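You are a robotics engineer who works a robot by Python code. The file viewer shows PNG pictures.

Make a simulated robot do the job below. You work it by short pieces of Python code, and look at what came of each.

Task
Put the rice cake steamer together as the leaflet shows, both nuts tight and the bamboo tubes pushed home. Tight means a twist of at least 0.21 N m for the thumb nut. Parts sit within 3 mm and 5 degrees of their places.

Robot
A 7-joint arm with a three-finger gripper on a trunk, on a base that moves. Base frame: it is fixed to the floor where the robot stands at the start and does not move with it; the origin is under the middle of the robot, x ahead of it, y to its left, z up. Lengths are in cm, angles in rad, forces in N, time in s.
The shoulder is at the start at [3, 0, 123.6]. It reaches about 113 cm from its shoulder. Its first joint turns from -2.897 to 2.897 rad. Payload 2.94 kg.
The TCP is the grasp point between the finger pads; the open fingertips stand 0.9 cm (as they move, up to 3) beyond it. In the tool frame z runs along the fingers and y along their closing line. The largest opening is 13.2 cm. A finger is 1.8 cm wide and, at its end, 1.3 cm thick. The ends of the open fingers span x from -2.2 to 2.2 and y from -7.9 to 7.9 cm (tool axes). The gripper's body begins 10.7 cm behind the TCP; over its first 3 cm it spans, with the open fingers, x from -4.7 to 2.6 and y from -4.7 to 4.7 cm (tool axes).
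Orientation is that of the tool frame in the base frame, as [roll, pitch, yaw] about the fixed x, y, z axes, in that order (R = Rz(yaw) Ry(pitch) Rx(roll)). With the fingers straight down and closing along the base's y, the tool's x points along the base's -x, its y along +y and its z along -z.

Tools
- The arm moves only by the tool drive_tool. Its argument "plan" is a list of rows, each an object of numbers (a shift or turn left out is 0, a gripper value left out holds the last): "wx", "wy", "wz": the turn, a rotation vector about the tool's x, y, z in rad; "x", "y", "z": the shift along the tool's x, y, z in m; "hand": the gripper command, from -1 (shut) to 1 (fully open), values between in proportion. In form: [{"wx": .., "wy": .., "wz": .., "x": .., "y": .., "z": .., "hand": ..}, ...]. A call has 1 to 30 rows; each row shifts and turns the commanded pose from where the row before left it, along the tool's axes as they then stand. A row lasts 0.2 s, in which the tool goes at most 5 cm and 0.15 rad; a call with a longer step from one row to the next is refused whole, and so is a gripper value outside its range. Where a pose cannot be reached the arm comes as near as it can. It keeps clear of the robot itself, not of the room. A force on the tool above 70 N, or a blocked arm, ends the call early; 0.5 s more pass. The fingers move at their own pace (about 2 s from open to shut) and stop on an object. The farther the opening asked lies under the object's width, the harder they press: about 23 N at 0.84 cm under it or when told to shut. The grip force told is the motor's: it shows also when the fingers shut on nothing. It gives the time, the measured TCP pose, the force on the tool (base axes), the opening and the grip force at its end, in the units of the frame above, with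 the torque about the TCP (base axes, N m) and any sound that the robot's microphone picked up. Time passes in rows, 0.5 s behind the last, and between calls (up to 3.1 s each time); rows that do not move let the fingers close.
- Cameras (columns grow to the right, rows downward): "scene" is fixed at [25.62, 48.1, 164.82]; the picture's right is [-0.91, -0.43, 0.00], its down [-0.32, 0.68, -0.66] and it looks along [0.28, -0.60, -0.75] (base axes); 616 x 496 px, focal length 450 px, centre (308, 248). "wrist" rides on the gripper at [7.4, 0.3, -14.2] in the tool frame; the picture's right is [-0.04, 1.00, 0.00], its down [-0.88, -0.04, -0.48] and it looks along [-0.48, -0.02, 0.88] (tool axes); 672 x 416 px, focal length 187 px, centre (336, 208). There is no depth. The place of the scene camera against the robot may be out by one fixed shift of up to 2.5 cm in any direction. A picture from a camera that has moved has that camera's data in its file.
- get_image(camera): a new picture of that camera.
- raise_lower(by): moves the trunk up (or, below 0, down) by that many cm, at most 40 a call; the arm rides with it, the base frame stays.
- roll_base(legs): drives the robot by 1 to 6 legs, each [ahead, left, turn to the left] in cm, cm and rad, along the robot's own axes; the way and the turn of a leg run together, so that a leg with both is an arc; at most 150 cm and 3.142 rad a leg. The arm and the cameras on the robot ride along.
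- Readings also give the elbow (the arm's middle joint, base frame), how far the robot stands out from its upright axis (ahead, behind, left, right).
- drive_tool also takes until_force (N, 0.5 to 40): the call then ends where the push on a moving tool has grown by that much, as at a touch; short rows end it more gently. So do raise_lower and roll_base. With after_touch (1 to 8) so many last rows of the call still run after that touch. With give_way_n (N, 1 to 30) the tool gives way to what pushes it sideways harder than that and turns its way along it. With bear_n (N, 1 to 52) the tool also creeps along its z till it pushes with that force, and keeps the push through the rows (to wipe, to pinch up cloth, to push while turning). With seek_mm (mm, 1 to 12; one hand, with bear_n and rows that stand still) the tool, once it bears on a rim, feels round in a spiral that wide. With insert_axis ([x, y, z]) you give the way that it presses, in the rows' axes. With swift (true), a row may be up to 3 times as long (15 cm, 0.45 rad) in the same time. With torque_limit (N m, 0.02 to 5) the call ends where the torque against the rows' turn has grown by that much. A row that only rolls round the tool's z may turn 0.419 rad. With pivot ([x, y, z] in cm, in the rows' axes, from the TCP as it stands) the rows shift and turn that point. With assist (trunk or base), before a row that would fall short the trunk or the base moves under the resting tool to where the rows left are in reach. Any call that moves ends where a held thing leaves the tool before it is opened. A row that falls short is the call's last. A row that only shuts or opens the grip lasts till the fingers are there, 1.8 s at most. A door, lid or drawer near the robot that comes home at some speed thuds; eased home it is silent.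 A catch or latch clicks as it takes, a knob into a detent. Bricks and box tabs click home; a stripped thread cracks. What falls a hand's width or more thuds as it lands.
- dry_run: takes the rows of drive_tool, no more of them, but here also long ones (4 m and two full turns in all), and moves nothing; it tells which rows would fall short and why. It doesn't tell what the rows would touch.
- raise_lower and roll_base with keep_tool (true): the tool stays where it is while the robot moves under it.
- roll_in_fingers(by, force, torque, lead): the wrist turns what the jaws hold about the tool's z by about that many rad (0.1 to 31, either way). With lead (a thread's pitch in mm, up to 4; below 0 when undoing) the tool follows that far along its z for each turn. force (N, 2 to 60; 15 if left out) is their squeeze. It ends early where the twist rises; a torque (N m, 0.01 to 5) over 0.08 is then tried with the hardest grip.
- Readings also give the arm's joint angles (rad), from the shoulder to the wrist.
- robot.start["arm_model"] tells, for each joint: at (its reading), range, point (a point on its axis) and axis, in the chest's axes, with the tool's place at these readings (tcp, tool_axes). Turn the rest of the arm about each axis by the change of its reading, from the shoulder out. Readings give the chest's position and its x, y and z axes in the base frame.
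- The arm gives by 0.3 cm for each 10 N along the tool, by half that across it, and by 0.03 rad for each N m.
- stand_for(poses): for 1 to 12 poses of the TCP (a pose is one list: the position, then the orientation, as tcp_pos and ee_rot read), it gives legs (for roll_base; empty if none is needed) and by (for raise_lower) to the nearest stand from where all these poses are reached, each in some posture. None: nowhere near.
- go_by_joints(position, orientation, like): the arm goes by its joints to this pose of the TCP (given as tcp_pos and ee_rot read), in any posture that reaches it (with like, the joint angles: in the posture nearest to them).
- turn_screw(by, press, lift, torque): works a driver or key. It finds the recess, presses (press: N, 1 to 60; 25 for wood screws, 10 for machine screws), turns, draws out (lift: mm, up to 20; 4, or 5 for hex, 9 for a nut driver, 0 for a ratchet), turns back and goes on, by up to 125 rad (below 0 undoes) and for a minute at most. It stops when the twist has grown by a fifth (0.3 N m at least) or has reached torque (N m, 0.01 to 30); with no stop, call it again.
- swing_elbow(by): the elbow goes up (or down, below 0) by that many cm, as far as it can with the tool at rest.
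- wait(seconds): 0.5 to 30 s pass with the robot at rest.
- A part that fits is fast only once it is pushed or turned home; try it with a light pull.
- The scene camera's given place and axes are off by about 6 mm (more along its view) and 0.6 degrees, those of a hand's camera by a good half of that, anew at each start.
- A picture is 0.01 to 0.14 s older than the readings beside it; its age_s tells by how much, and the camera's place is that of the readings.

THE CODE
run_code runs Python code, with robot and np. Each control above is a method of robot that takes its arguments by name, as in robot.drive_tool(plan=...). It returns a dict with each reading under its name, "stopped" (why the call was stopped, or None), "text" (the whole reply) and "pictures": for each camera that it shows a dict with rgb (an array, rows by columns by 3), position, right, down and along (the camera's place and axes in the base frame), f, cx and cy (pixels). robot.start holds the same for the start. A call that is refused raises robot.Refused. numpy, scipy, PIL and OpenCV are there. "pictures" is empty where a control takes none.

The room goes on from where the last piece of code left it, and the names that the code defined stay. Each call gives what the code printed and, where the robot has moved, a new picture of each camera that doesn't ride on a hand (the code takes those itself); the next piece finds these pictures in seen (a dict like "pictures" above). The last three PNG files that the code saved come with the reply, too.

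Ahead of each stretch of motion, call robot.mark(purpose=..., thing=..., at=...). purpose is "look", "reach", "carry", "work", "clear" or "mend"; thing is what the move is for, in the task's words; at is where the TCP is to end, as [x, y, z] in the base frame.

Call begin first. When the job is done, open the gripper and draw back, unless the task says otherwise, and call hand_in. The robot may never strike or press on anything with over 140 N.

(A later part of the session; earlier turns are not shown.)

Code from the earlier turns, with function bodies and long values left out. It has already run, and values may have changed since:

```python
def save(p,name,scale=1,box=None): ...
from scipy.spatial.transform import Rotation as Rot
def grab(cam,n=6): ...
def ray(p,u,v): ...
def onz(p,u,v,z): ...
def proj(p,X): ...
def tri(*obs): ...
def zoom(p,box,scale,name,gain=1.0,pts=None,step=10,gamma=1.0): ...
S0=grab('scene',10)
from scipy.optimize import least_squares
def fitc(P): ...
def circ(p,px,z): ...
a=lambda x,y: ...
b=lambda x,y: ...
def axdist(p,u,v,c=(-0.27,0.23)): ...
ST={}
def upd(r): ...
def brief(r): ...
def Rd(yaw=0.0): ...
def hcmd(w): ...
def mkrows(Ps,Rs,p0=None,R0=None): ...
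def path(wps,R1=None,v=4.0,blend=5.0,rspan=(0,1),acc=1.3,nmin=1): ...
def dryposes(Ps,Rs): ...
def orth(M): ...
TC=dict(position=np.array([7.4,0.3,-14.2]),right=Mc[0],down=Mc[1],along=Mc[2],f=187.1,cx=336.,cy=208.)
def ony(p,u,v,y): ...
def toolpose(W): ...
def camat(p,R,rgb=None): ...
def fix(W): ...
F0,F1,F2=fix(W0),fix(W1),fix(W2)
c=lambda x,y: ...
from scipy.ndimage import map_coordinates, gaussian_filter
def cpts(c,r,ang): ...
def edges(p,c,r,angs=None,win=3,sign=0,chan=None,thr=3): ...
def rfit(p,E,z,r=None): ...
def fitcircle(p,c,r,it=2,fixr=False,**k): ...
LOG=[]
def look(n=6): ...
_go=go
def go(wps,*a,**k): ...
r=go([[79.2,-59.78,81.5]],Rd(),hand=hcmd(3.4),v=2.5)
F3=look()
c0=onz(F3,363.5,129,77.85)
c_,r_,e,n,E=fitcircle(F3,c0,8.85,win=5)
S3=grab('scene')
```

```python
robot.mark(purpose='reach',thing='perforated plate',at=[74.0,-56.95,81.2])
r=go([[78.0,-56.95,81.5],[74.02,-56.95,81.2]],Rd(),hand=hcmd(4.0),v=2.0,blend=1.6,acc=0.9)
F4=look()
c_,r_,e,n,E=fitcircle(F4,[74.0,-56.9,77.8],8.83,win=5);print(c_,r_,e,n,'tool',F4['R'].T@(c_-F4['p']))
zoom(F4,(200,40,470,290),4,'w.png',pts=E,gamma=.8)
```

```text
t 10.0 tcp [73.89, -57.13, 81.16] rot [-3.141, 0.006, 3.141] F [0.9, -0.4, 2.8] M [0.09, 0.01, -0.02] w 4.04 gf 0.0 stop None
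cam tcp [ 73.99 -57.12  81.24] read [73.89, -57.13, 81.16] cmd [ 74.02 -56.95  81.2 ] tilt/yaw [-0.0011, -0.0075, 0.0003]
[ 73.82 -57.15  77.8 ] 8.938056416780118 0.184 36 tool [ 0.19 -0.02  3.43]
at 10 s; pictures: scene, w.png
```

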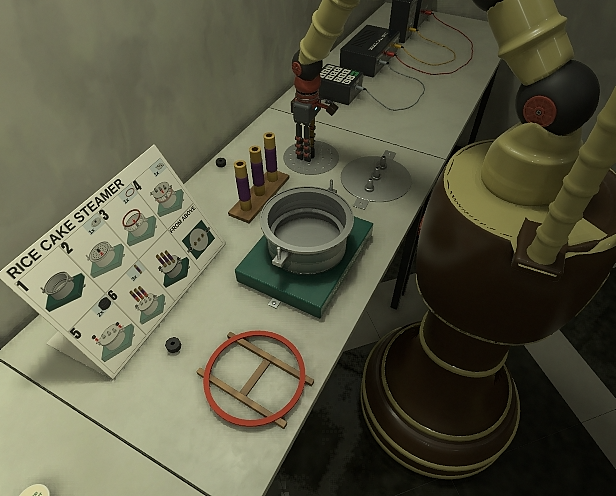

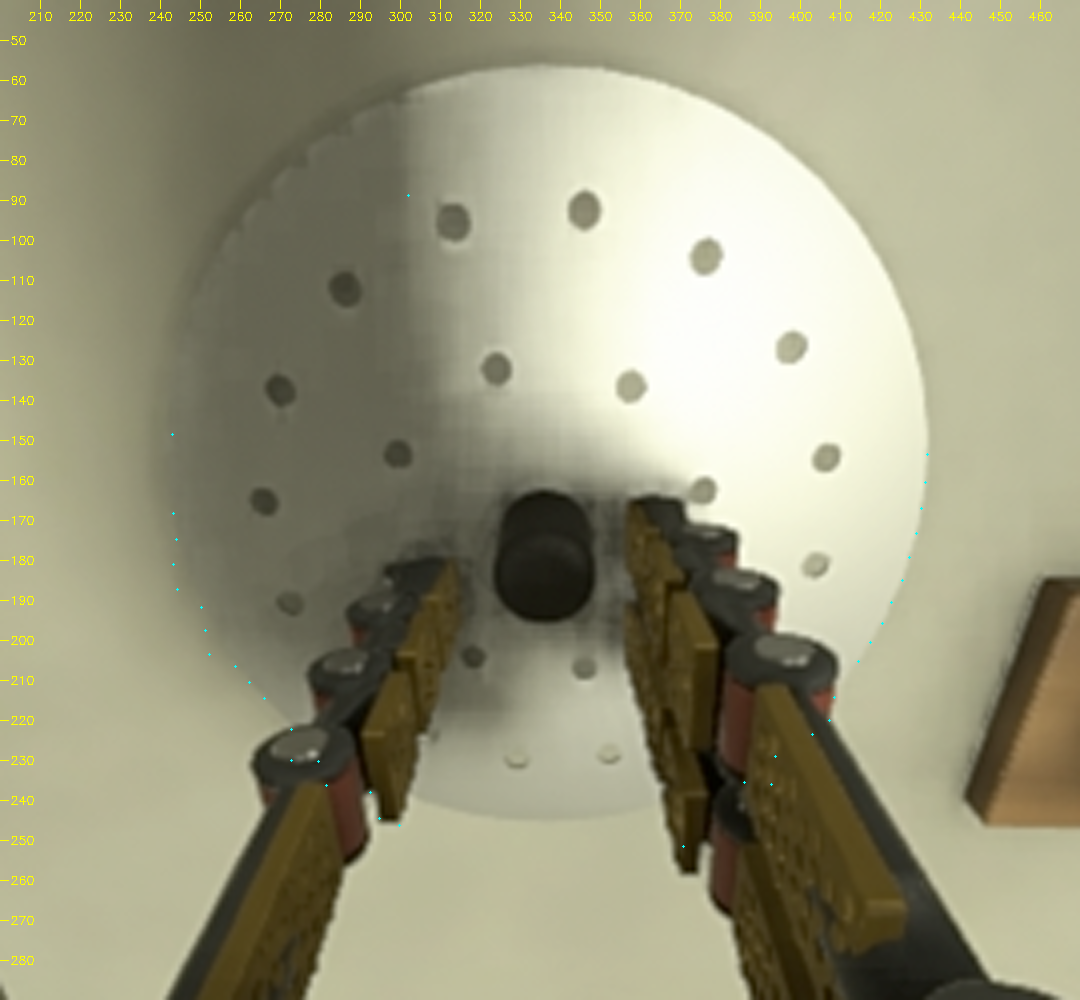

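```python
c0=onz(F4,336.2,174,78.2);print(c0)
for z in (77.8,78.2,78.5):
    c0=onz(F4,336.2,174,z)
    c_,r_,e,n,E=fitcircle(F4,c0,8.83*(95.2-z)/(95.2-77.8),win=6,it=3);print(c_,r_,e,n,'tool',F4['R'].T@(c_-F4['p']))
print('rack corner',tri((F2,462.7,121.3),(F3,514,129)),tri((F2,445.7,177.2),(F3,482.7,204),(F4,446.7,246.3)))
zoom(F4,(290,140,390,220),12,'w.png',gamma=.6)
zoom(F4,(0,0,672,416),2,'a.png',step=50,pts=E)
```

```text
[ 72.67 -57.    78.2 ]
[ 72.75 -56.98  77.8 ] 8.860247764579043 0.022 88 tool [1.26 0.15 3.43]
[ 72.61 -56.98  78.2 ] 8.655664454542118 0.022 88 tool [1.39 0.15 3.03]
[ 72.51 -56.97  78.5 ] 8.502178539972578 0.022 88 tool [1.49 0.15 2.72]
rack corner (array([ 74.45, -44.19,  78.31]), [array([ 0.2, -0.6]), array([-0.4,  0.8])]) (array([ 81.24, -45.04,  78.95]), [array([-0.3, -0.3]), array([-0.2,  0.6]), array([ 0.5, -0.1])])
at 10 s; pictures: w.png, a.png
```

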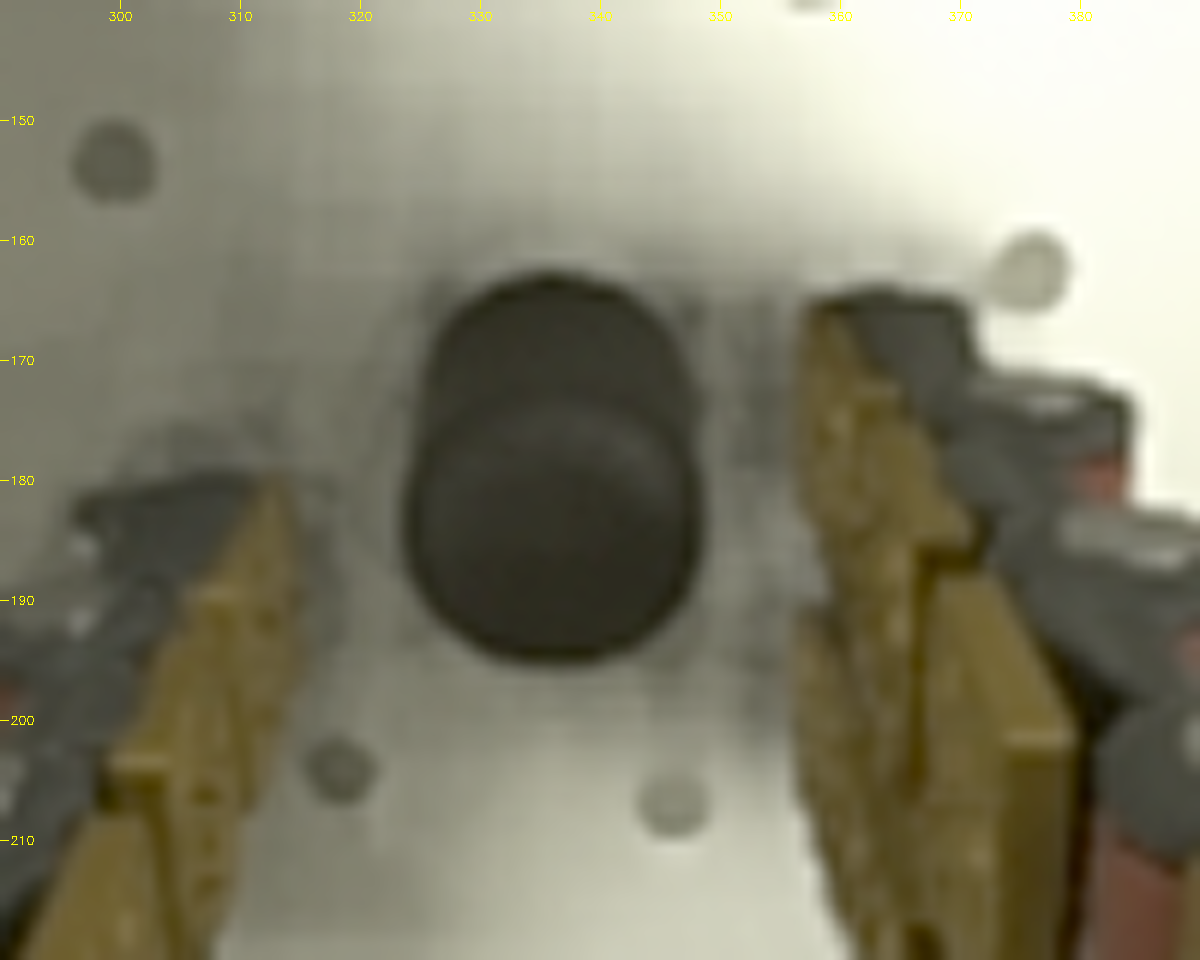

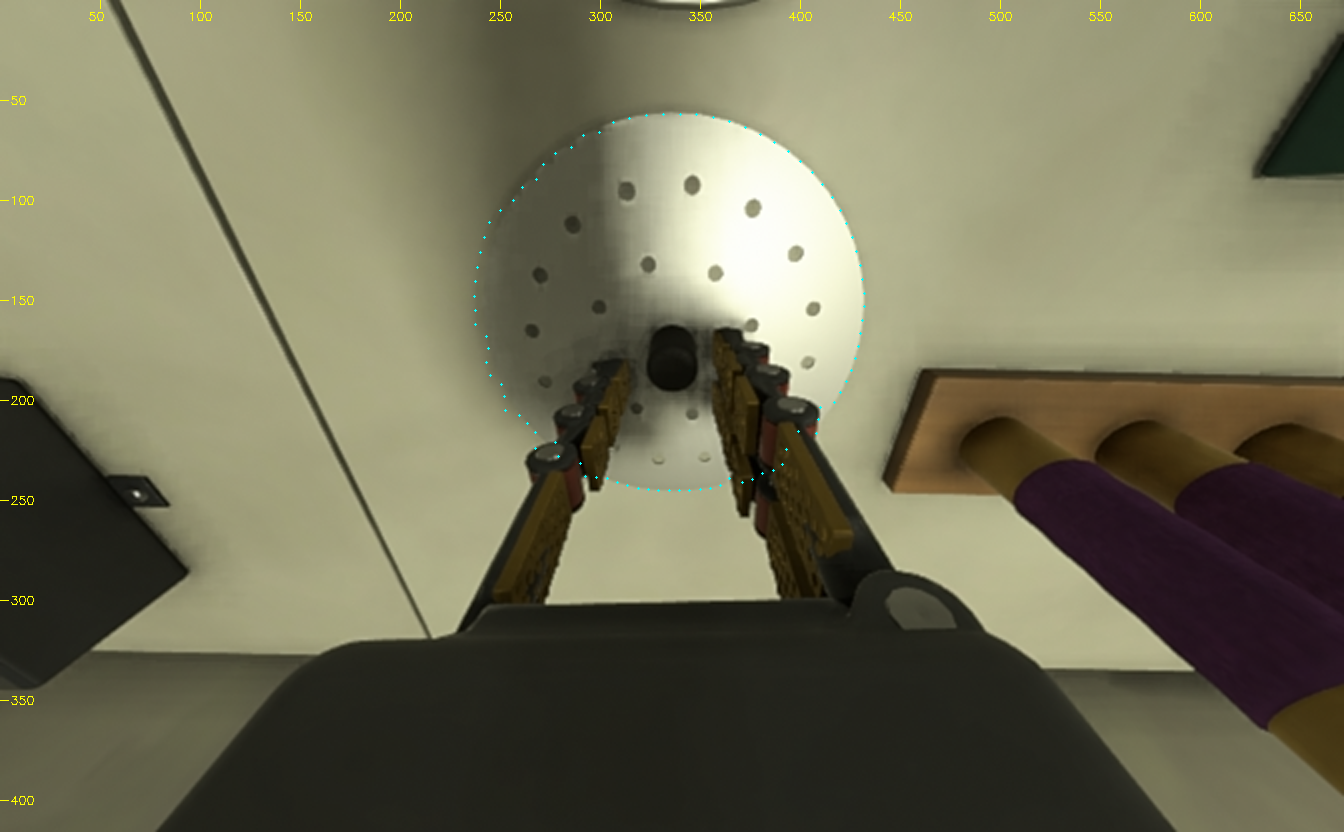

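```python
CAMP=np.array([6.98,0.36,-14.2]); TC['position']=CAMP
robot.mark(purpose='reach',thing='perforated plate',at=[72.65,-57.0,81.8])
Ps=[ST['p']+[0,0,.5],ST['p']+[-.7,.05,.6],ST['p']+[-1.36,.1,.6]]
Rh=Rot.from_rotvec([0,0.004,0]).as_matrix()@ST['R']
rows=mkrows(Ps,[ST['R'],Rh,Rh]); rows+= [dict(hand=-1.0)]
ST['cmd']=Ps[-1]
r=upd(robot.drive_tool(plan=rows));brief(r)
F5=look()
c_,r_,e,n,E=fitcircle(F5,[72.65,-57,78.05],8.83,win=6,it=3);print(c_,r_,e,n,'tool',F5['R'].T@(c_-F5['p']))
zoom(F5,(220,60,460,280),5,'w.png',pts=E,gamma=.7)
```

```text
t 12.1 tcp [72.42, -57.14, 81.75] rot [-3.141, 0.004, -3.14] F [0.7, -0.1, 0.1] M [0.03, 0.02, 0.02] w 2.14 gf 22.9 stop None
cam tcp [ 72.57 -56.97  81.73] read [72.42, -57.14, 81.75] cmd [ 72.63 -57.02  81.84] tilt/yaw [-0.0006, -0.004, 0.0019]
[ 72.69 -56.93  78.05] 8.86994504734013 0.019 84 tool [-0.11  0.04  3.68]
at 12 s; pictures: scene, w.png
```

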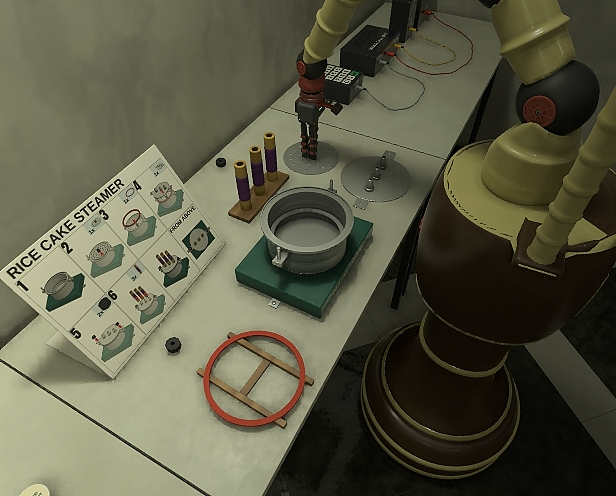

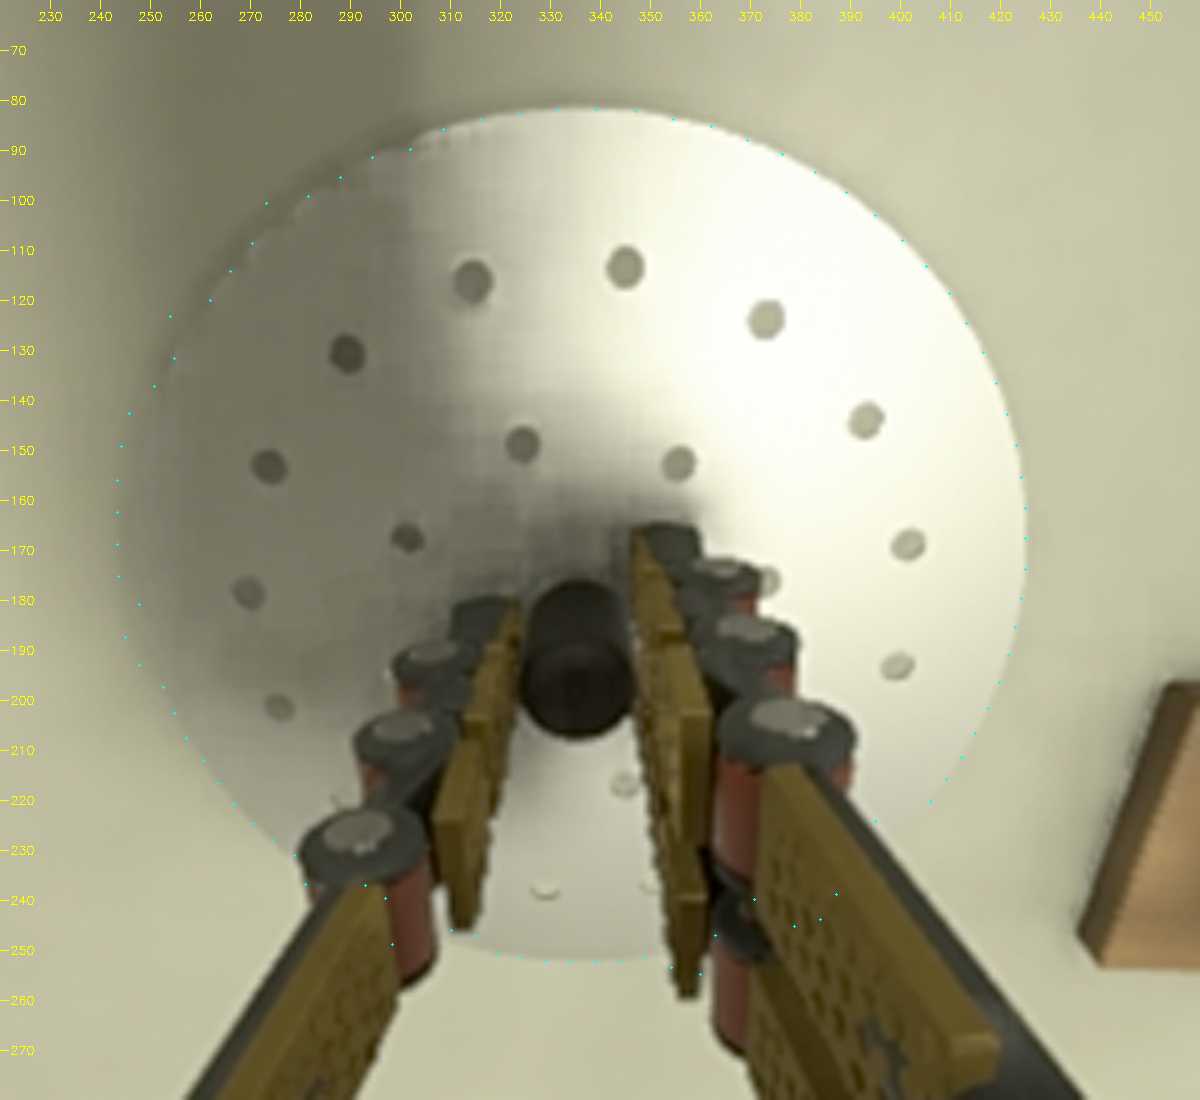

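```python
F0,F1,F2,F3,F4=[camat(F['p'],F['R'],F['rgb']) for F in (F0,F1,F2,F3,F4)]
CAM={'S':S0,'0':F0,'1':F1,'2':F2,'3':F3,'4':F4,'5':F5}
OBS={'lidhole_far':{'S':(389.4,153.7),'0':(267,236.2),'1':(375.4,200)},'lidhole_near':{'S':(361.3,203.3),'0':(345.6,234.8)},
'noz1top':{'S':(383.7,157),'0':(285.7,242.6),'1':(402.7,203.3)},'noz2top':{'S':(377,168),'0':(304.7,242.2)},'noz3top':{'S':(370.3,179.3),'0':(323.7,241.6)},
'stud_far_top':{'S':(331.5,180),'0':(393.7,284.6)},'stud_near_top':{'S':(278.6,248),'1':(666,247)},
'basecorner_top':{'S':(373.2,223.4),'0':(381.5,222.8),'1':(523.5,178.3)},'basecorner_top2':{'S':(320.8,307.3),'1':(642.5,181.5)},
'rackcorner':{'S':(289.3,176),'0':(341.3,287.3),'2':(462.7,121.3),'3':(514,129.2),'4':(465.6,186)},
'rackcorner2':{'2':(445.7,177.2),'3':(482.7,204),'4':(446.7,246.3),'5':(439.8,253.4),'1':(435.5,275)},
'rackcorner3':{'S':(249,220.8),'2':(649,124.6)},
'plate0':{'S':tuple(proj(S0,[80.71,-61.04,76.5])),'2':tuple(proj(F2,[79.14,-59.75,78.05])),'1':(393.6,270.6)},
'tube1t':{'S':(240,163.8),'1':(527,311.3)},'tube2t':{'S':(254.8,149),'1':(502,310.7)},
'nutB':{'S':(220.8,160.7),'2':(447.8,263)},
'leaf':{'S':(226,243),'1':(527,263.5)},
}
def perturb(p,x):
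    Q=Rot.from_rotvec(x[3:]).as_matrix(); d=dict(p); d['position']=p['position']+x[:3]
    for k in ('right','down','along'): d[k]=Q@p[k]
    return d
def BA(CAM,OBS):
    cn=list(CAM);pn=list(OBS)
    X0=[tri(*[(CAM[c],*uv) for c,uv in OBS[k].items()])[0] for k in pn]
    def un(x): return {c:perturb(CAM[c],x[6*i:6*i+6]) for i,c in enumerate(cn)},dict(zip(pn,x[6*len(cn):].reshape(-1,3)))
    def f(x):
        C,P=un(x);res=[]
        for k in pn:
            for c,uv in OBS[k].items(): res+=list((proj(C[c],P[k])-uv)/0.5)
        for i,c in enumerate(cn):
            res+=list(x[6*i:6*i+3]/(1.5 if c=='S' else 0.12))+list(x[6*i+3:6*i+6]/(0.01 if c=='S' else 0.003))
        return np.array(res)
    s=least_squares(f,np.r_[np.zeros(6*len(cn)),np.ravel(X0)],loss='soft_l1',f_scale=1.5)
    C,P=un(s.x)
    for i,c in enumerate(cn): print(c,s.x[6*i:6*i+3],np.round(s.x[6*i+3:6*i+6],4).tolist())
    for k in pn: print(k,P[k],{c:np.round(proj(C[c],P[k])-uv,1).tolist() for c,uv in OBS[k].items()})
    return C,P
C,P=BA(CAM,OBS); SC=C['S']
for z in (92,92.5,93,93.5,94):
    out=[]
    for cam,px in ((SC,[a(585,432),a(346,590),a(818,590),a(585,763)]),(C['1'],[(350+x/4,150+y/4) for x,y in [(820,405),(920,465),(1200,280),(1125,226),(950,285),(1080,410)]])):
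        c0,r0,_=circ(cam,px,z); c_,r_,e,n,E=fitcircle(cam,[*c0,z],r0,win=2,sign=1); out+=[c_,round(r_,2),e]
    print(*out)
```

```text
S [-1.31  0.05  0.02] [0.0045, -0.0135, -0.0096]
0 [0.03 0.04 0.09] [0.0008, -0.0021, 0.0021]
1 [ 0.04 -0.01 -0.  ] [-0.0006, -0.0021, -0.0007]
2 [-0.07 -0.07 -0.06] [-0.0015, 0.001, 0.0004]
3 [-0.   -0.06 -0.03] [-0.001, -0.0008, 0.0008]
4 [0.04 0.08 0.02] [0.0012, 0.0009, -0.0013]
5 [-0.02  0.02 -0.01] [0.0001, 0.0004, 0.0004]
lidhole_far [ 50.63 -68.01  77.9 ] {'S': [-0.1, 0.1], '0': [-0.2, 0.3], '1': [0.1, -0.3]}
lidhole_near [ 50.8  -42.78  78.06] {'S': [-0.1, -0.1], '0': [0.0, -0.2]}
noz1top [ 50.57 -61.22  81.25] {'S': [0.2, 0.3], '0': [-0.3, -0.2], '1': [0.2, 0.7]}
noz2top [ 50.73 -55.35  81.36] {'S': [0.1, 0.2], '0': [-0.1, 0.2]}
noz3top [ 50.76 -49.6   81.43] {'S': [0.2, 0.3], '0': [-0.1, 0.4]}
stud_far_top [ 55.5  -31.33  93.62] {'S': [0.1, 0.1], '0': [-0.0, 0.1]}
stud_near_top [57.11 -6.14 93.9 ] {'S': [-0.0, -0.0], '1': [0.0, -0.0]}
basecorner_top [ 44.13 -32.67  82.11] {'S': [0.0, -0.2], '0': [0.5, 0.0], '1': [-0.2, -0.1]}
basecorner_top2 [46.04 -3.16 82.47] {'S': [-0.1, -0.1], '1': [0.0, -0.2]}
rackcorner [ 74.24 -44.58  78.87] {'S': [0.1, -0.2], '0': [0.6, -0.3], '2': [-0.4, -0.3], '3': [-0.4, -0.2], '4': [1.1, 0.6]}
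rackcorner2 [ 81.04 -45.16  79.29] {'2': [0.2, 0.1], '3': [0.4, 0.2], '4': [-0.9, -0.7], '5': [0.0, -0.1], '1': [-0.0, 0.8]}
rackcorner3 [ 75.62 -22.84  79.25] {'S': [0.1, 0.0], '2': [0.0, 0.0]}
plate0 [ 79.05 -59.86  77.94] {'S': [-0.4, -0.5], '2': [0.0, -0.1], '1': [-0.0, -0.5]}
tube1t [ 78.87 -27.29  94.24] {'S': [-0.1, -0.1], '1': [0.0, -0.2]}
tube2t [ 78.47 -34.25  94.19] {'S': [-0.0, -0.0], '1': [0.0, -0.0]}
nutB [ 96.18 -41.64  79.81] {'S': [-0.0, -0.1], '2': [0.0, -0.0]}
leaf [ 77.51 -13.95  78.39] {'S': [0.2, 0.2], '1': [-0.1, 0.5]}
[ 56.25 -18.49  92.  ] 9.02 0.032 [ 56.43 -18.67  92.  ] 9.08 0.02
[ 56.03 -18.03  92.5 ] 8.96 0.032 [ 56.   -19.53  92.5 ] 8.94 0.02
[ 55.81 -17.57  93.  ] 8.9 0.032 [ 55.56 -20.4   93.  ] 8.81 0.02
[ 55.59 -17.11  93.5 ] 8.84 0.031 [ 55.13 -21.27  93.5 ] 8.68 0.02
[ 55.37 -16.66  94.  ] 8.78 0.031 [ 54.7  -22.14  94.  ] 8.55 0.019
at 12 s; pictures: none, as the robot has not moved
```

```python
robot.mark(purpose='carry',thing='perforated plate',at=[56.3,-18.6,91.0])
r=go([[72.0,-56.5,101.5],[56.2,-18.65,101.5],[56.2,-18.65,96.9]],Rd(),blend=[9,5])
F6=look()
zoom(F6,(170,20,510,300),4,'w.png',gamma=.9)
```

```text
t 16.9 tcp [56.42, -18.72, 96.7] rot [-3.138, -0.004, 3.141] F [-0.6, 1.0, -1.9] M [0.0, 0.0, 0.0] w 2.14 gf 22.9 stop None
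cam tcp [ 56.38 -18.73  96.77] read [56.42, -18.72, 96.7] cmd [ 56.2  -18.65  96.9 ] tilt/yaw [-0.0019, 0.0021, 0.0006]
at 17 s; pictures: scene, w.png
```

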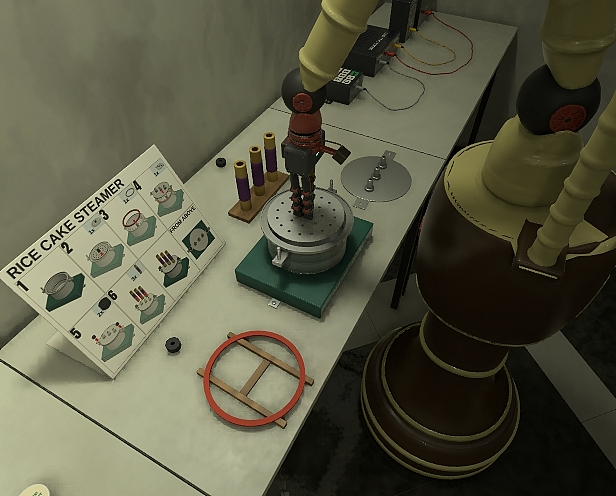

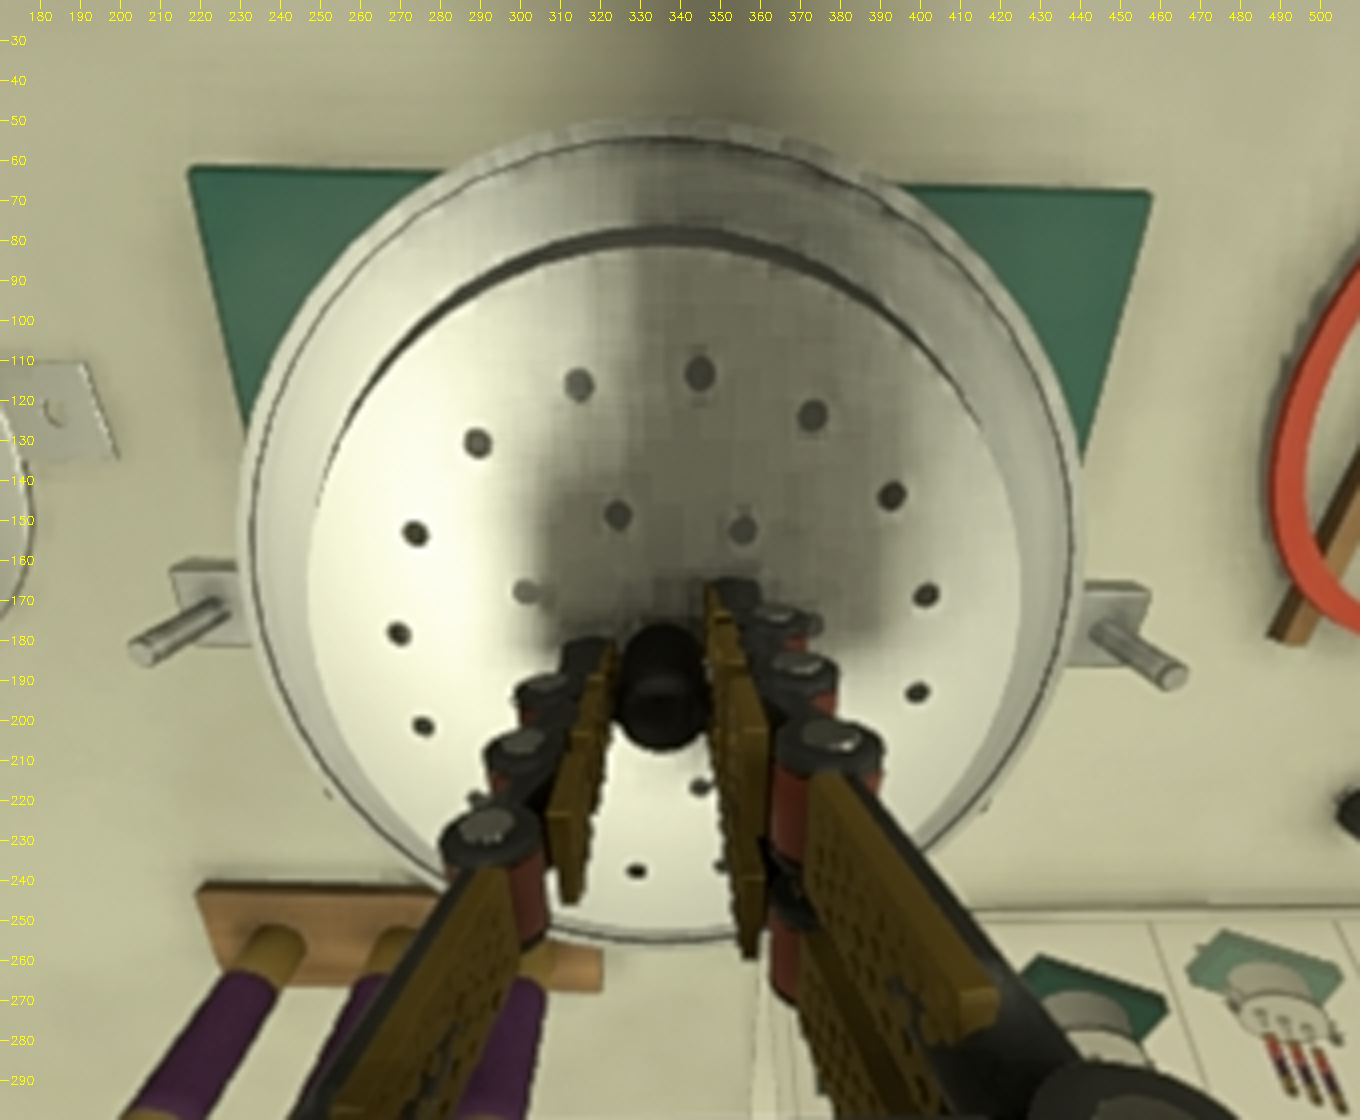

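```python
zp=F6['p'][2]-3.68
cp,rp,e,n,Ep=fitcircle(F6,[56.4,-18.7,zp],8.75,win=2,sign=-1,it=3,angs=np.r_[-100:-55:3,55:305:3,-12:12:2]);print('plate',cp,rp,e,n,'tool',F6['R'].T@(cp-F6['p']))
for z in (91.7,92,92.3):
    s_=(F6['position'][2]-z)/(F6['position'][2]-92)
    ci,ri,e,n,Ei=fitcircle(F6,[56.2,-18.65,z],9.02*s_,win=2,sign=1,it=3,angs=np.r_[140:220:2]);print('inner',ci,ri,e,n)
    co,ro,e,n,Eo=fitcircle(F6,[56.2,-18.65,z+.15],10.6*s_,win=3,sign=1,it=3,angs=np.r_[-18:18:2,55:305:3]);print('lip',co,ro,e,n)
zoom(F6,(215,35,455,265),5,'w.png',pts=np.r_[Ep,Ei,Eo])
CAM['6']=F6
OBS['stud_far_top']['6']=(205.6,183.2);OBS['stud_near_top']['6']=(463,189);OBS['basecorner_top']['6']=(216.8,62.8);OBS['basecorner_top2']['6']=(458.2,68.6)
OBS['lidhole_near']['6']=(184,123)
C,P=BA(CAM,OBS); SC=C['S']
```

```text
plate [ 56.48 -18.7   93.09] 8.869669070547607 0.009 110 tool [-0.1   0.04  3.68]
inner [ 56.28 -18.76  91.7 ] 9.175271710160573 0.009 40
lip [ 56.36 -18.77  91.85] 10.746429809160865 0.014 101
inner [ 56.17 -18.75  92.  ] 9.032181064538298 0.009 40
lip [ 56.25 -18.76  92.15] 10.5778933543713 0.014 101
inner [ 56.06 -18.74  92.3 ] 8.890204462438474 0.009 40
lip [ 56.14 -18.76  92.45] 10.409358849721896 0.014 101
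S [-1.34 -0.14  0.25] [0.0053, -0.0118, -0.0085]
0 [0.04 0.02 0.1 ] [0.0004, -0.0025, 0.0016]
1 [ 0.03 -0.02  0.01] [-0.0001, -0.0019, -0.0005]
2 [-0.09 -0.08 -0.06] [-0.0016, 0.0013, 0.0007]
3 [-0.02 -0.05 -0.03] [-0.0009, -0.0006, 0.001]
4 [0.03 0.08 0.02] [0.0011, 0.001, -0.0012]
5 [-0.03  0.02 -0.01] [0.0001, 0.0004, 0.0004]
6 [ 0.04  0.02 -0.02] [0.0001, -0.0014, 0.0]
lidhole_far [ 50.56 -68.02  78.04] {'S': [-0.1, 0.1], '0': [-0.2, 0.3], '1': [0.1, -0.3]}
lidhole_near [ 50.68 -42.81  78.22] {'S': [0.0, -0.1], '0': [0.1, -0.3], '6': [-0.0, 0.1]}
noz1top [ 50.51 -61.25  81.38] {'S': [0.2, 0.4], '0': [-0.3, -0.2], '1': [0.2, 0.7]}
noz2top [ 50.66 -55.38  81.5 ] {'S': [0.1, 0.2], '0': [-0.1, 0.2]}
noz3top [ 50.69 -49.64  81.57] {'S': [0.2, 0.3], '0': [-0.1, 0.4]}
stud_far_top [ 55.47 -31.41  93.71] {'S': [-0.1, 0.2], '0': [-0.1, 0.2], '6': [-0.0, -0.1]}
stud_near_top [57.02 -6.28 93.99] {'S': [0.1, -0.1], '1': [-0.1, -0.1], '6': [0.1, 0.0]}
basecorner_top [ 44.05 -32.81  82.29] {'S': [0.1, -0.5], '0': [0.3, 0.0], '1': [-0.2, -0.1], '6': [0.1, -0.0]}
basecorner_top2 [45.95 -3.25 82.58] {'S': [-0.2, 0.0], '1': [0.2, -0.3], '6': [-0.2, 0.0]}
rackcorner [ 74.2  -44.64  78.94] {'S': [-0.0, -0.2], '0': [0.6, -0.3], '2': [-0.4, -0.2], '3': [-0.4, -0.3], '4': [1.1, 0.6]}
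rackcorner2 [ 80.98 -45.2   79.35] {'2': [0.2, 0.1], '3': [0.4, 0.2], '4': [-0.9, -0.7], '5': [0.0, -0.1], '1': [-0.1, 0.8]}
rackcorner3 [ 75.57 -22.93  79.3 ] {'S': [0.0, 0.0], '2': [0.0, 0.0]}
plate0 [ 79.   -59.86  78.01] {'S': [-0.5, -0.4], '2': [0.0, -0.1], '1': [-0.0, -0.4]}
tube1t [ 78.8  -27.34  94.31] {'S': [-0.1, -0.1], '1': [0.0, -0.1]}
tube2t [ 78.39 -34.3   94.26] {'S': [0.0, 0.0], '1': [-0.0, 0.0]}
nutB [ 96.11 -41.67  79.84] {'S': [-0.0, -0.0], '2': [0.0, -0.0]}
leaf [ 77.41 -14.01  78.48] {'S': [0.2, 0.2], '1': [-0.1, 0.4]}
at 17 s; pictures: w.png
```

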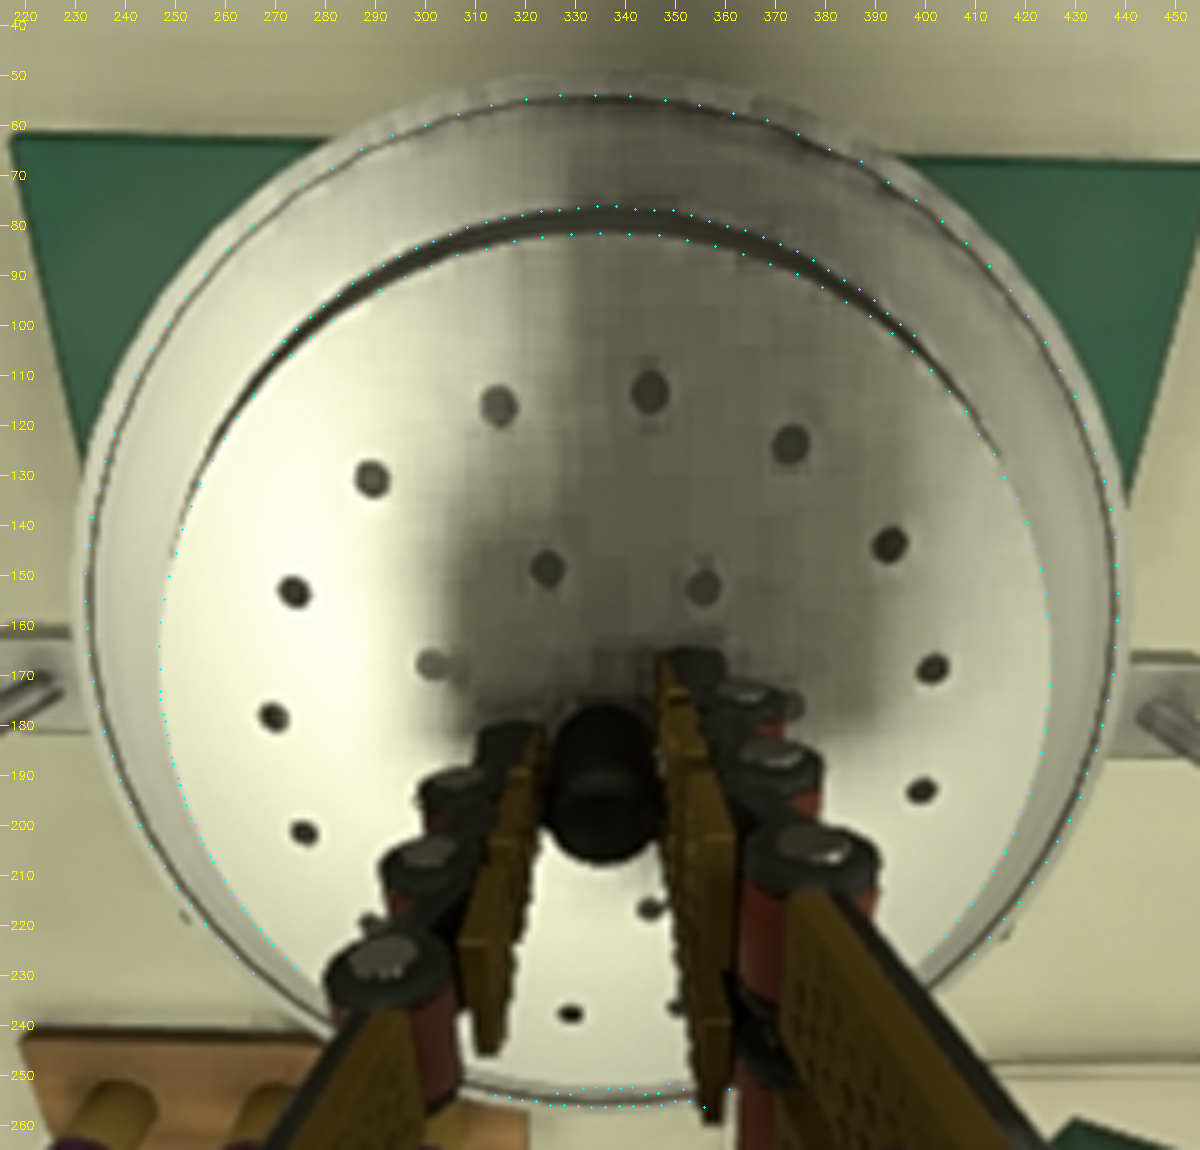

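```python
for px in [(310,207.8)]:
    for z in (86.5,87,87.5,88): print(z,np.linalg.norm(onz(SC,*px,z)[:2]-[56.22,-18.76]))
p0=ST['p'].copy(); d=np.array([-0.26,-0.06,0])
Ps=[p0+d+[0,0,-.1]]+[p0+d+[0,0,-z] for z in np.arange(0.5,7.3,0.45)]
ST['cmd']=Ps[-1]
r=upd(robot.drive_tool(plan=mkrows(Ps,[ST['R']]*len(Ps)),until_force=4));brief(r)
F7=look()
zoom(F7,(170,0,510,290),4,'w.png',gamma=.9)
```

```text
86.5 9.122761315592607
87 8.595919413863978
87.5 8.069302900023763
88 7.542958981019168
t 20.9 tcp [55.98, -18.89, 90.1] rot [-3.138, -0.004, 3.141] F [0.7, 0.6, -0.6] M [-0.04, -0.02, -0.03] w 2.14 gf 23.0 stop stopped in row 17: the force on the tool changed by as much as was asked; the commanded pose now lies on the row's line, as far along as the tool got
cam tcp [ 56.02 -18.75  90.17] read [55.98, -18.89, 90.1] cmd [ 56.12 -18.79  89.52] tilt/yaw [-0.002, 0.0043, 0.0013]
at 21 s; pictures: scene, w.png
```

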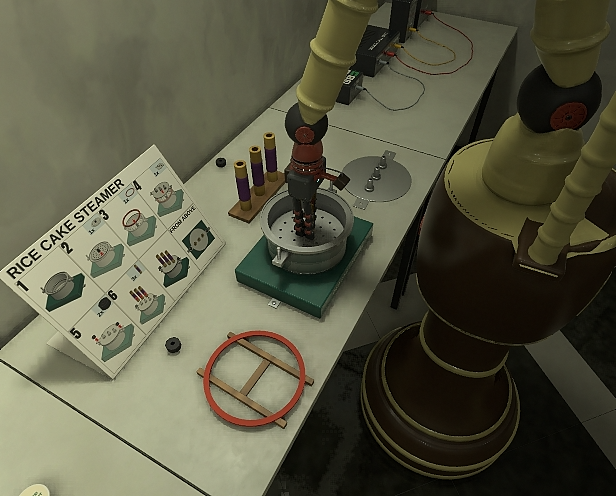

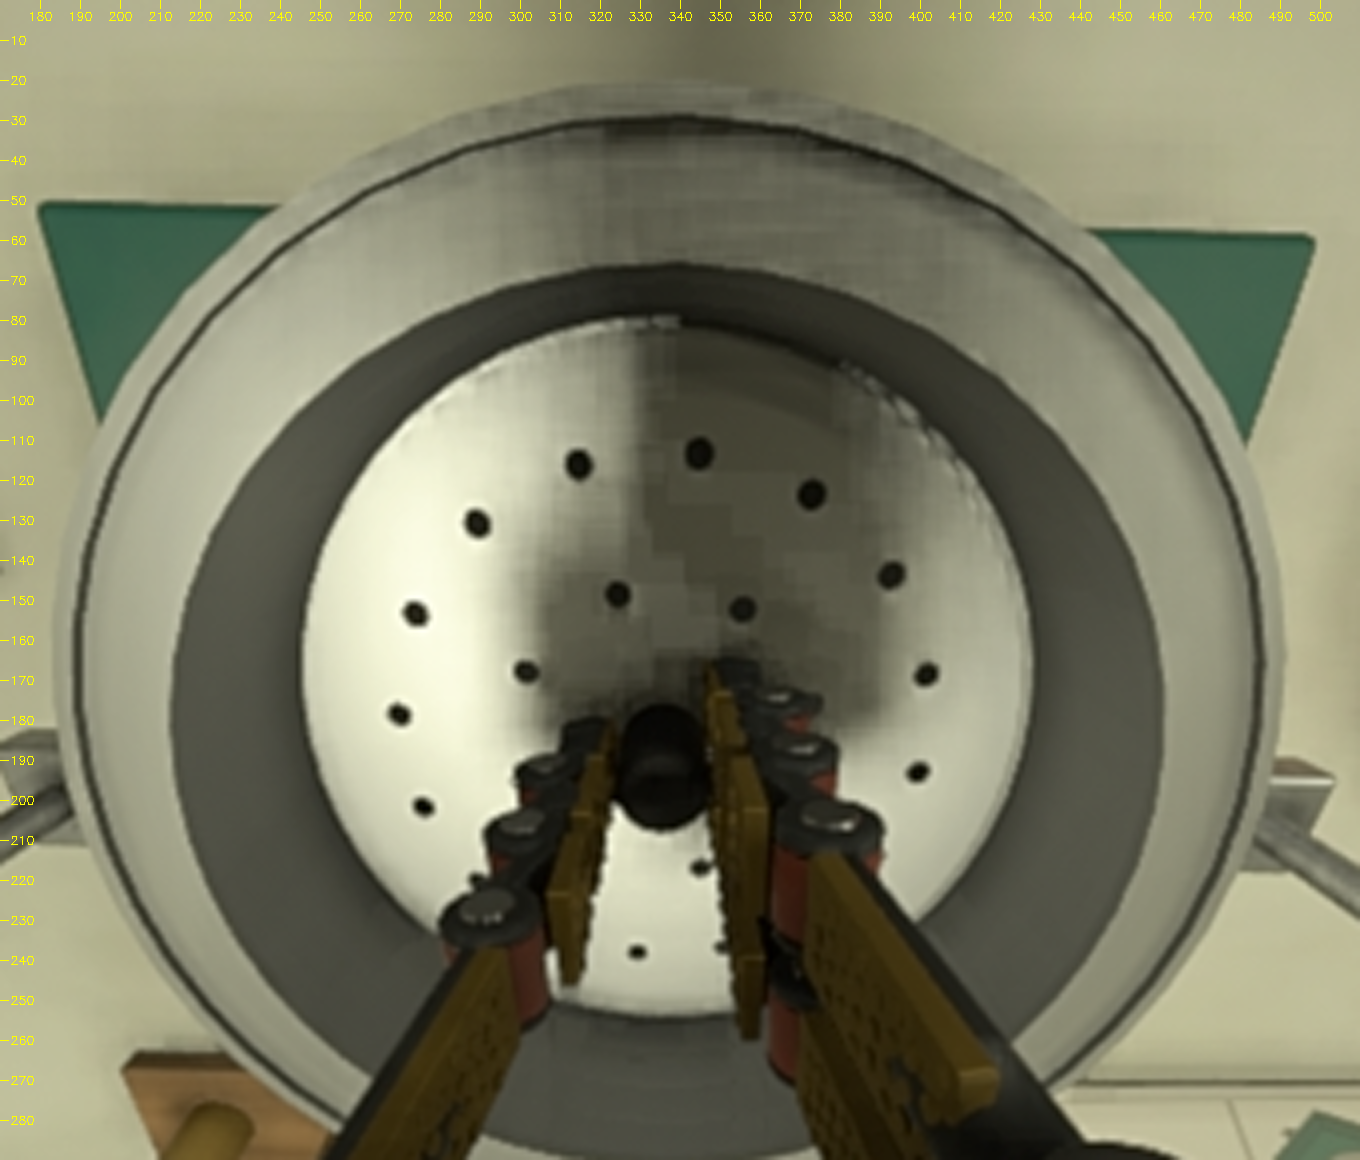

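```python
for z in (91.7,92,92.3):
    o=[]
    for F in (F6,F7):
        s_=(F['position'][2]-z)/(F['position'][2]-92)
        co,ro,e,n,Eo=fitcircle(F,[56.2,-18.75,z+.15],10.58*s_,win=3,sign=1,it=3,angs=np.r_[55:305:3]);o+=[co,round(ro,3),e]
    ci,ri,e,n,Ei=fitcircle(F7,[56.2,-18.75,z],9.02*s_,win=4,sign=1,it=3,angs=np.r_[-15:15:3,55:305:3])
    print(*o,'inner',ci,round(ri,3),e)
RED=(1,-1,0)
for z in (79.3,79.6,79.9,80.2):
    o=[]
    c0,r0,_=circ(SC,[b(765,284),b(1086,590),b(700,958),b(372,640)],z)
    co,ro,e,n,Eo=fitcircle(SC,[*c0,z],r0,win=2,sign=-1,chan=RED);ci,ri,e2,n,Ei=fitcircle(SC,[*c0,z],r0-1.22,win=2,sign=1,chan=RED)
    c6,r6,e6,n6,E6=fitcircle(C['6'],co,ro,win=4,sign=-1,chan=RED,thr=15,it=3);c6i,r6i,e6,n6,E6i=fitcircle(C['6'],co,ri,win=4,sign=1,chan=RED,thr=15,it=3)
    print(co,round(ro,2),ci,round(ri,2),'| wrist',c6,round(r6,2),c6i,round(r6i,2),n6)
for px in (b(545,315),b(1140,640),b(338,565),b(945,940)): print(onz(SC,*px,79.4))
print('nutA',onz(SC,*b(160,372),79.8))
zoom(F6,(460,40,672,260),6,'w.png',pts=np.r_[E6,E6i])
```

```text
[ 56.37 -18.77  91.85] 10.75 0.012 [ 56.39 -18.65  91.85] 10.812 0.01 inner [ 56.3  -18.66  91.7 ] 9.247 0.01
[ 56.26 -18.76  92.15] 10.582 0.012 [ 56.21 -18.65  92.15] 10.553 0.009 inner [ 56.13 -18.65  92.  ] 9.028 0.01
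[ 56.15 -18.76  92.45] 10.413 0.012 [ 56.04 -18.64  92.45] 10.295 0.009 inner [ 55.96 -18.64  92.3 ] 8.81 0.01
[52.49 15.32 79.3 ] 10.36 [52.48 15.33 79.3 ] 9.2 | wrist [52.31 15.96 79.3 ] 10.53 [52.38 15.77 79.3 ] 9.16 87
[52.39 15.44 79.6 ] 10.33 [52.38 15.45 79.6 ] 9.16 | wrist [52.28 15.63 79.6 ] 10.43 [52.35 15.45 79.6 ] 9.08 87
[52.29 15.55 79.9 ] 10.29 [52.28 15.56 79.9 ] 9.13 | wrist [52.26 15.31 79.9 ] 10.33 [52.26 15.21 79.9 ] 9.05 89
[52.19 15.67 80.2 ] 10.26 [52.18 15.68 80.2 ] 9.1 | wrist [52.23 14.98 80.2 ] 10.23 [52.3 14.8 80.2] 8.9 87
[62.3   9.64 79.4 ]
[41.05 11.76 79.4 ]
[63.46 19.34 79.4 ]
[42.33 21.74 79.4 ]
nutA [71.84 16.38 79.8 ]
at 21 s; pictures: w.png
```

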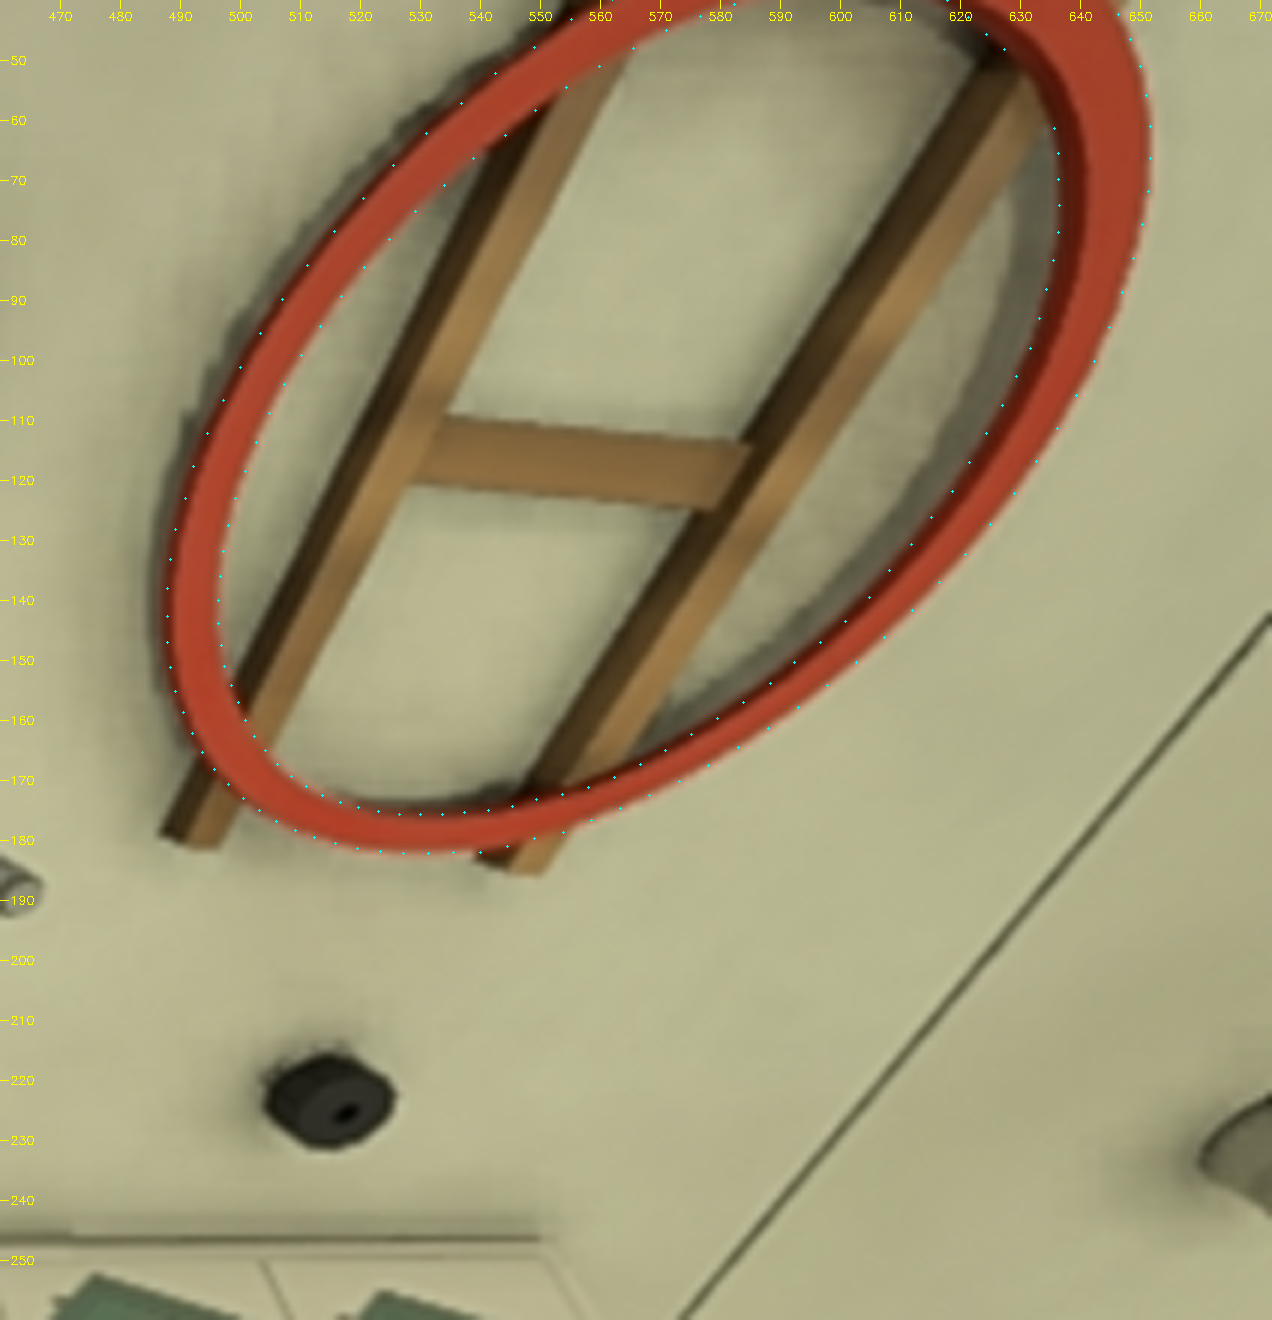

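```python
robot.mark(purpose='clear',thing='perforated plate',at=[56.1,-18.7,99])
r=upd(robot.drive_tool(plan=[dict(hand=hcmd(3.6))]));brief(r)
ST['p']=F7['p'].copy();ST['R']=F7['R'].copy()
YR=-0.35; ringc=np.array([52.35,15.45,79.65]); g=ringc-9.6*Rd(YR)[:,1]
robot.mark(purpose='reach',thing='red ring',at=[g[0],g[1],82.4])
r=go([[56.05,-18.7,101],[g[0],g[1],100],[g[0],g[1],85.5]],Rd(YR),blend=[4,6],rspan=(.15,.8))
F8=look()
zoom(F8,(0,0,672,416),2,'w.png',step=50)
```

```text
t 21.7 tcp [55.97, -18.85, 90.14] rot [-3.138, -0.006, 3.141] F [0.0, -0.3, 0.2] M [0.0, -0.02, 0.03] w 3.54 gf 0.1 stop None
t 25.9 tcp [49.07, 6.5, 85.4] rot [-3.14, 0.003, 2.785] F [0.7, -0.6, -0.6] M [0.02, -0.01, 0.0] w 3.54 gf 0.0 stop None
cam tcp [49.11  6.57 85.27] read [49.07, 6.5, 85.4] cmd [49.06  6.43 85.5 ] tilt/yaw [-0.002, -0.0014, -0.3553]
at 26 s; pictures: scene, w.png
```

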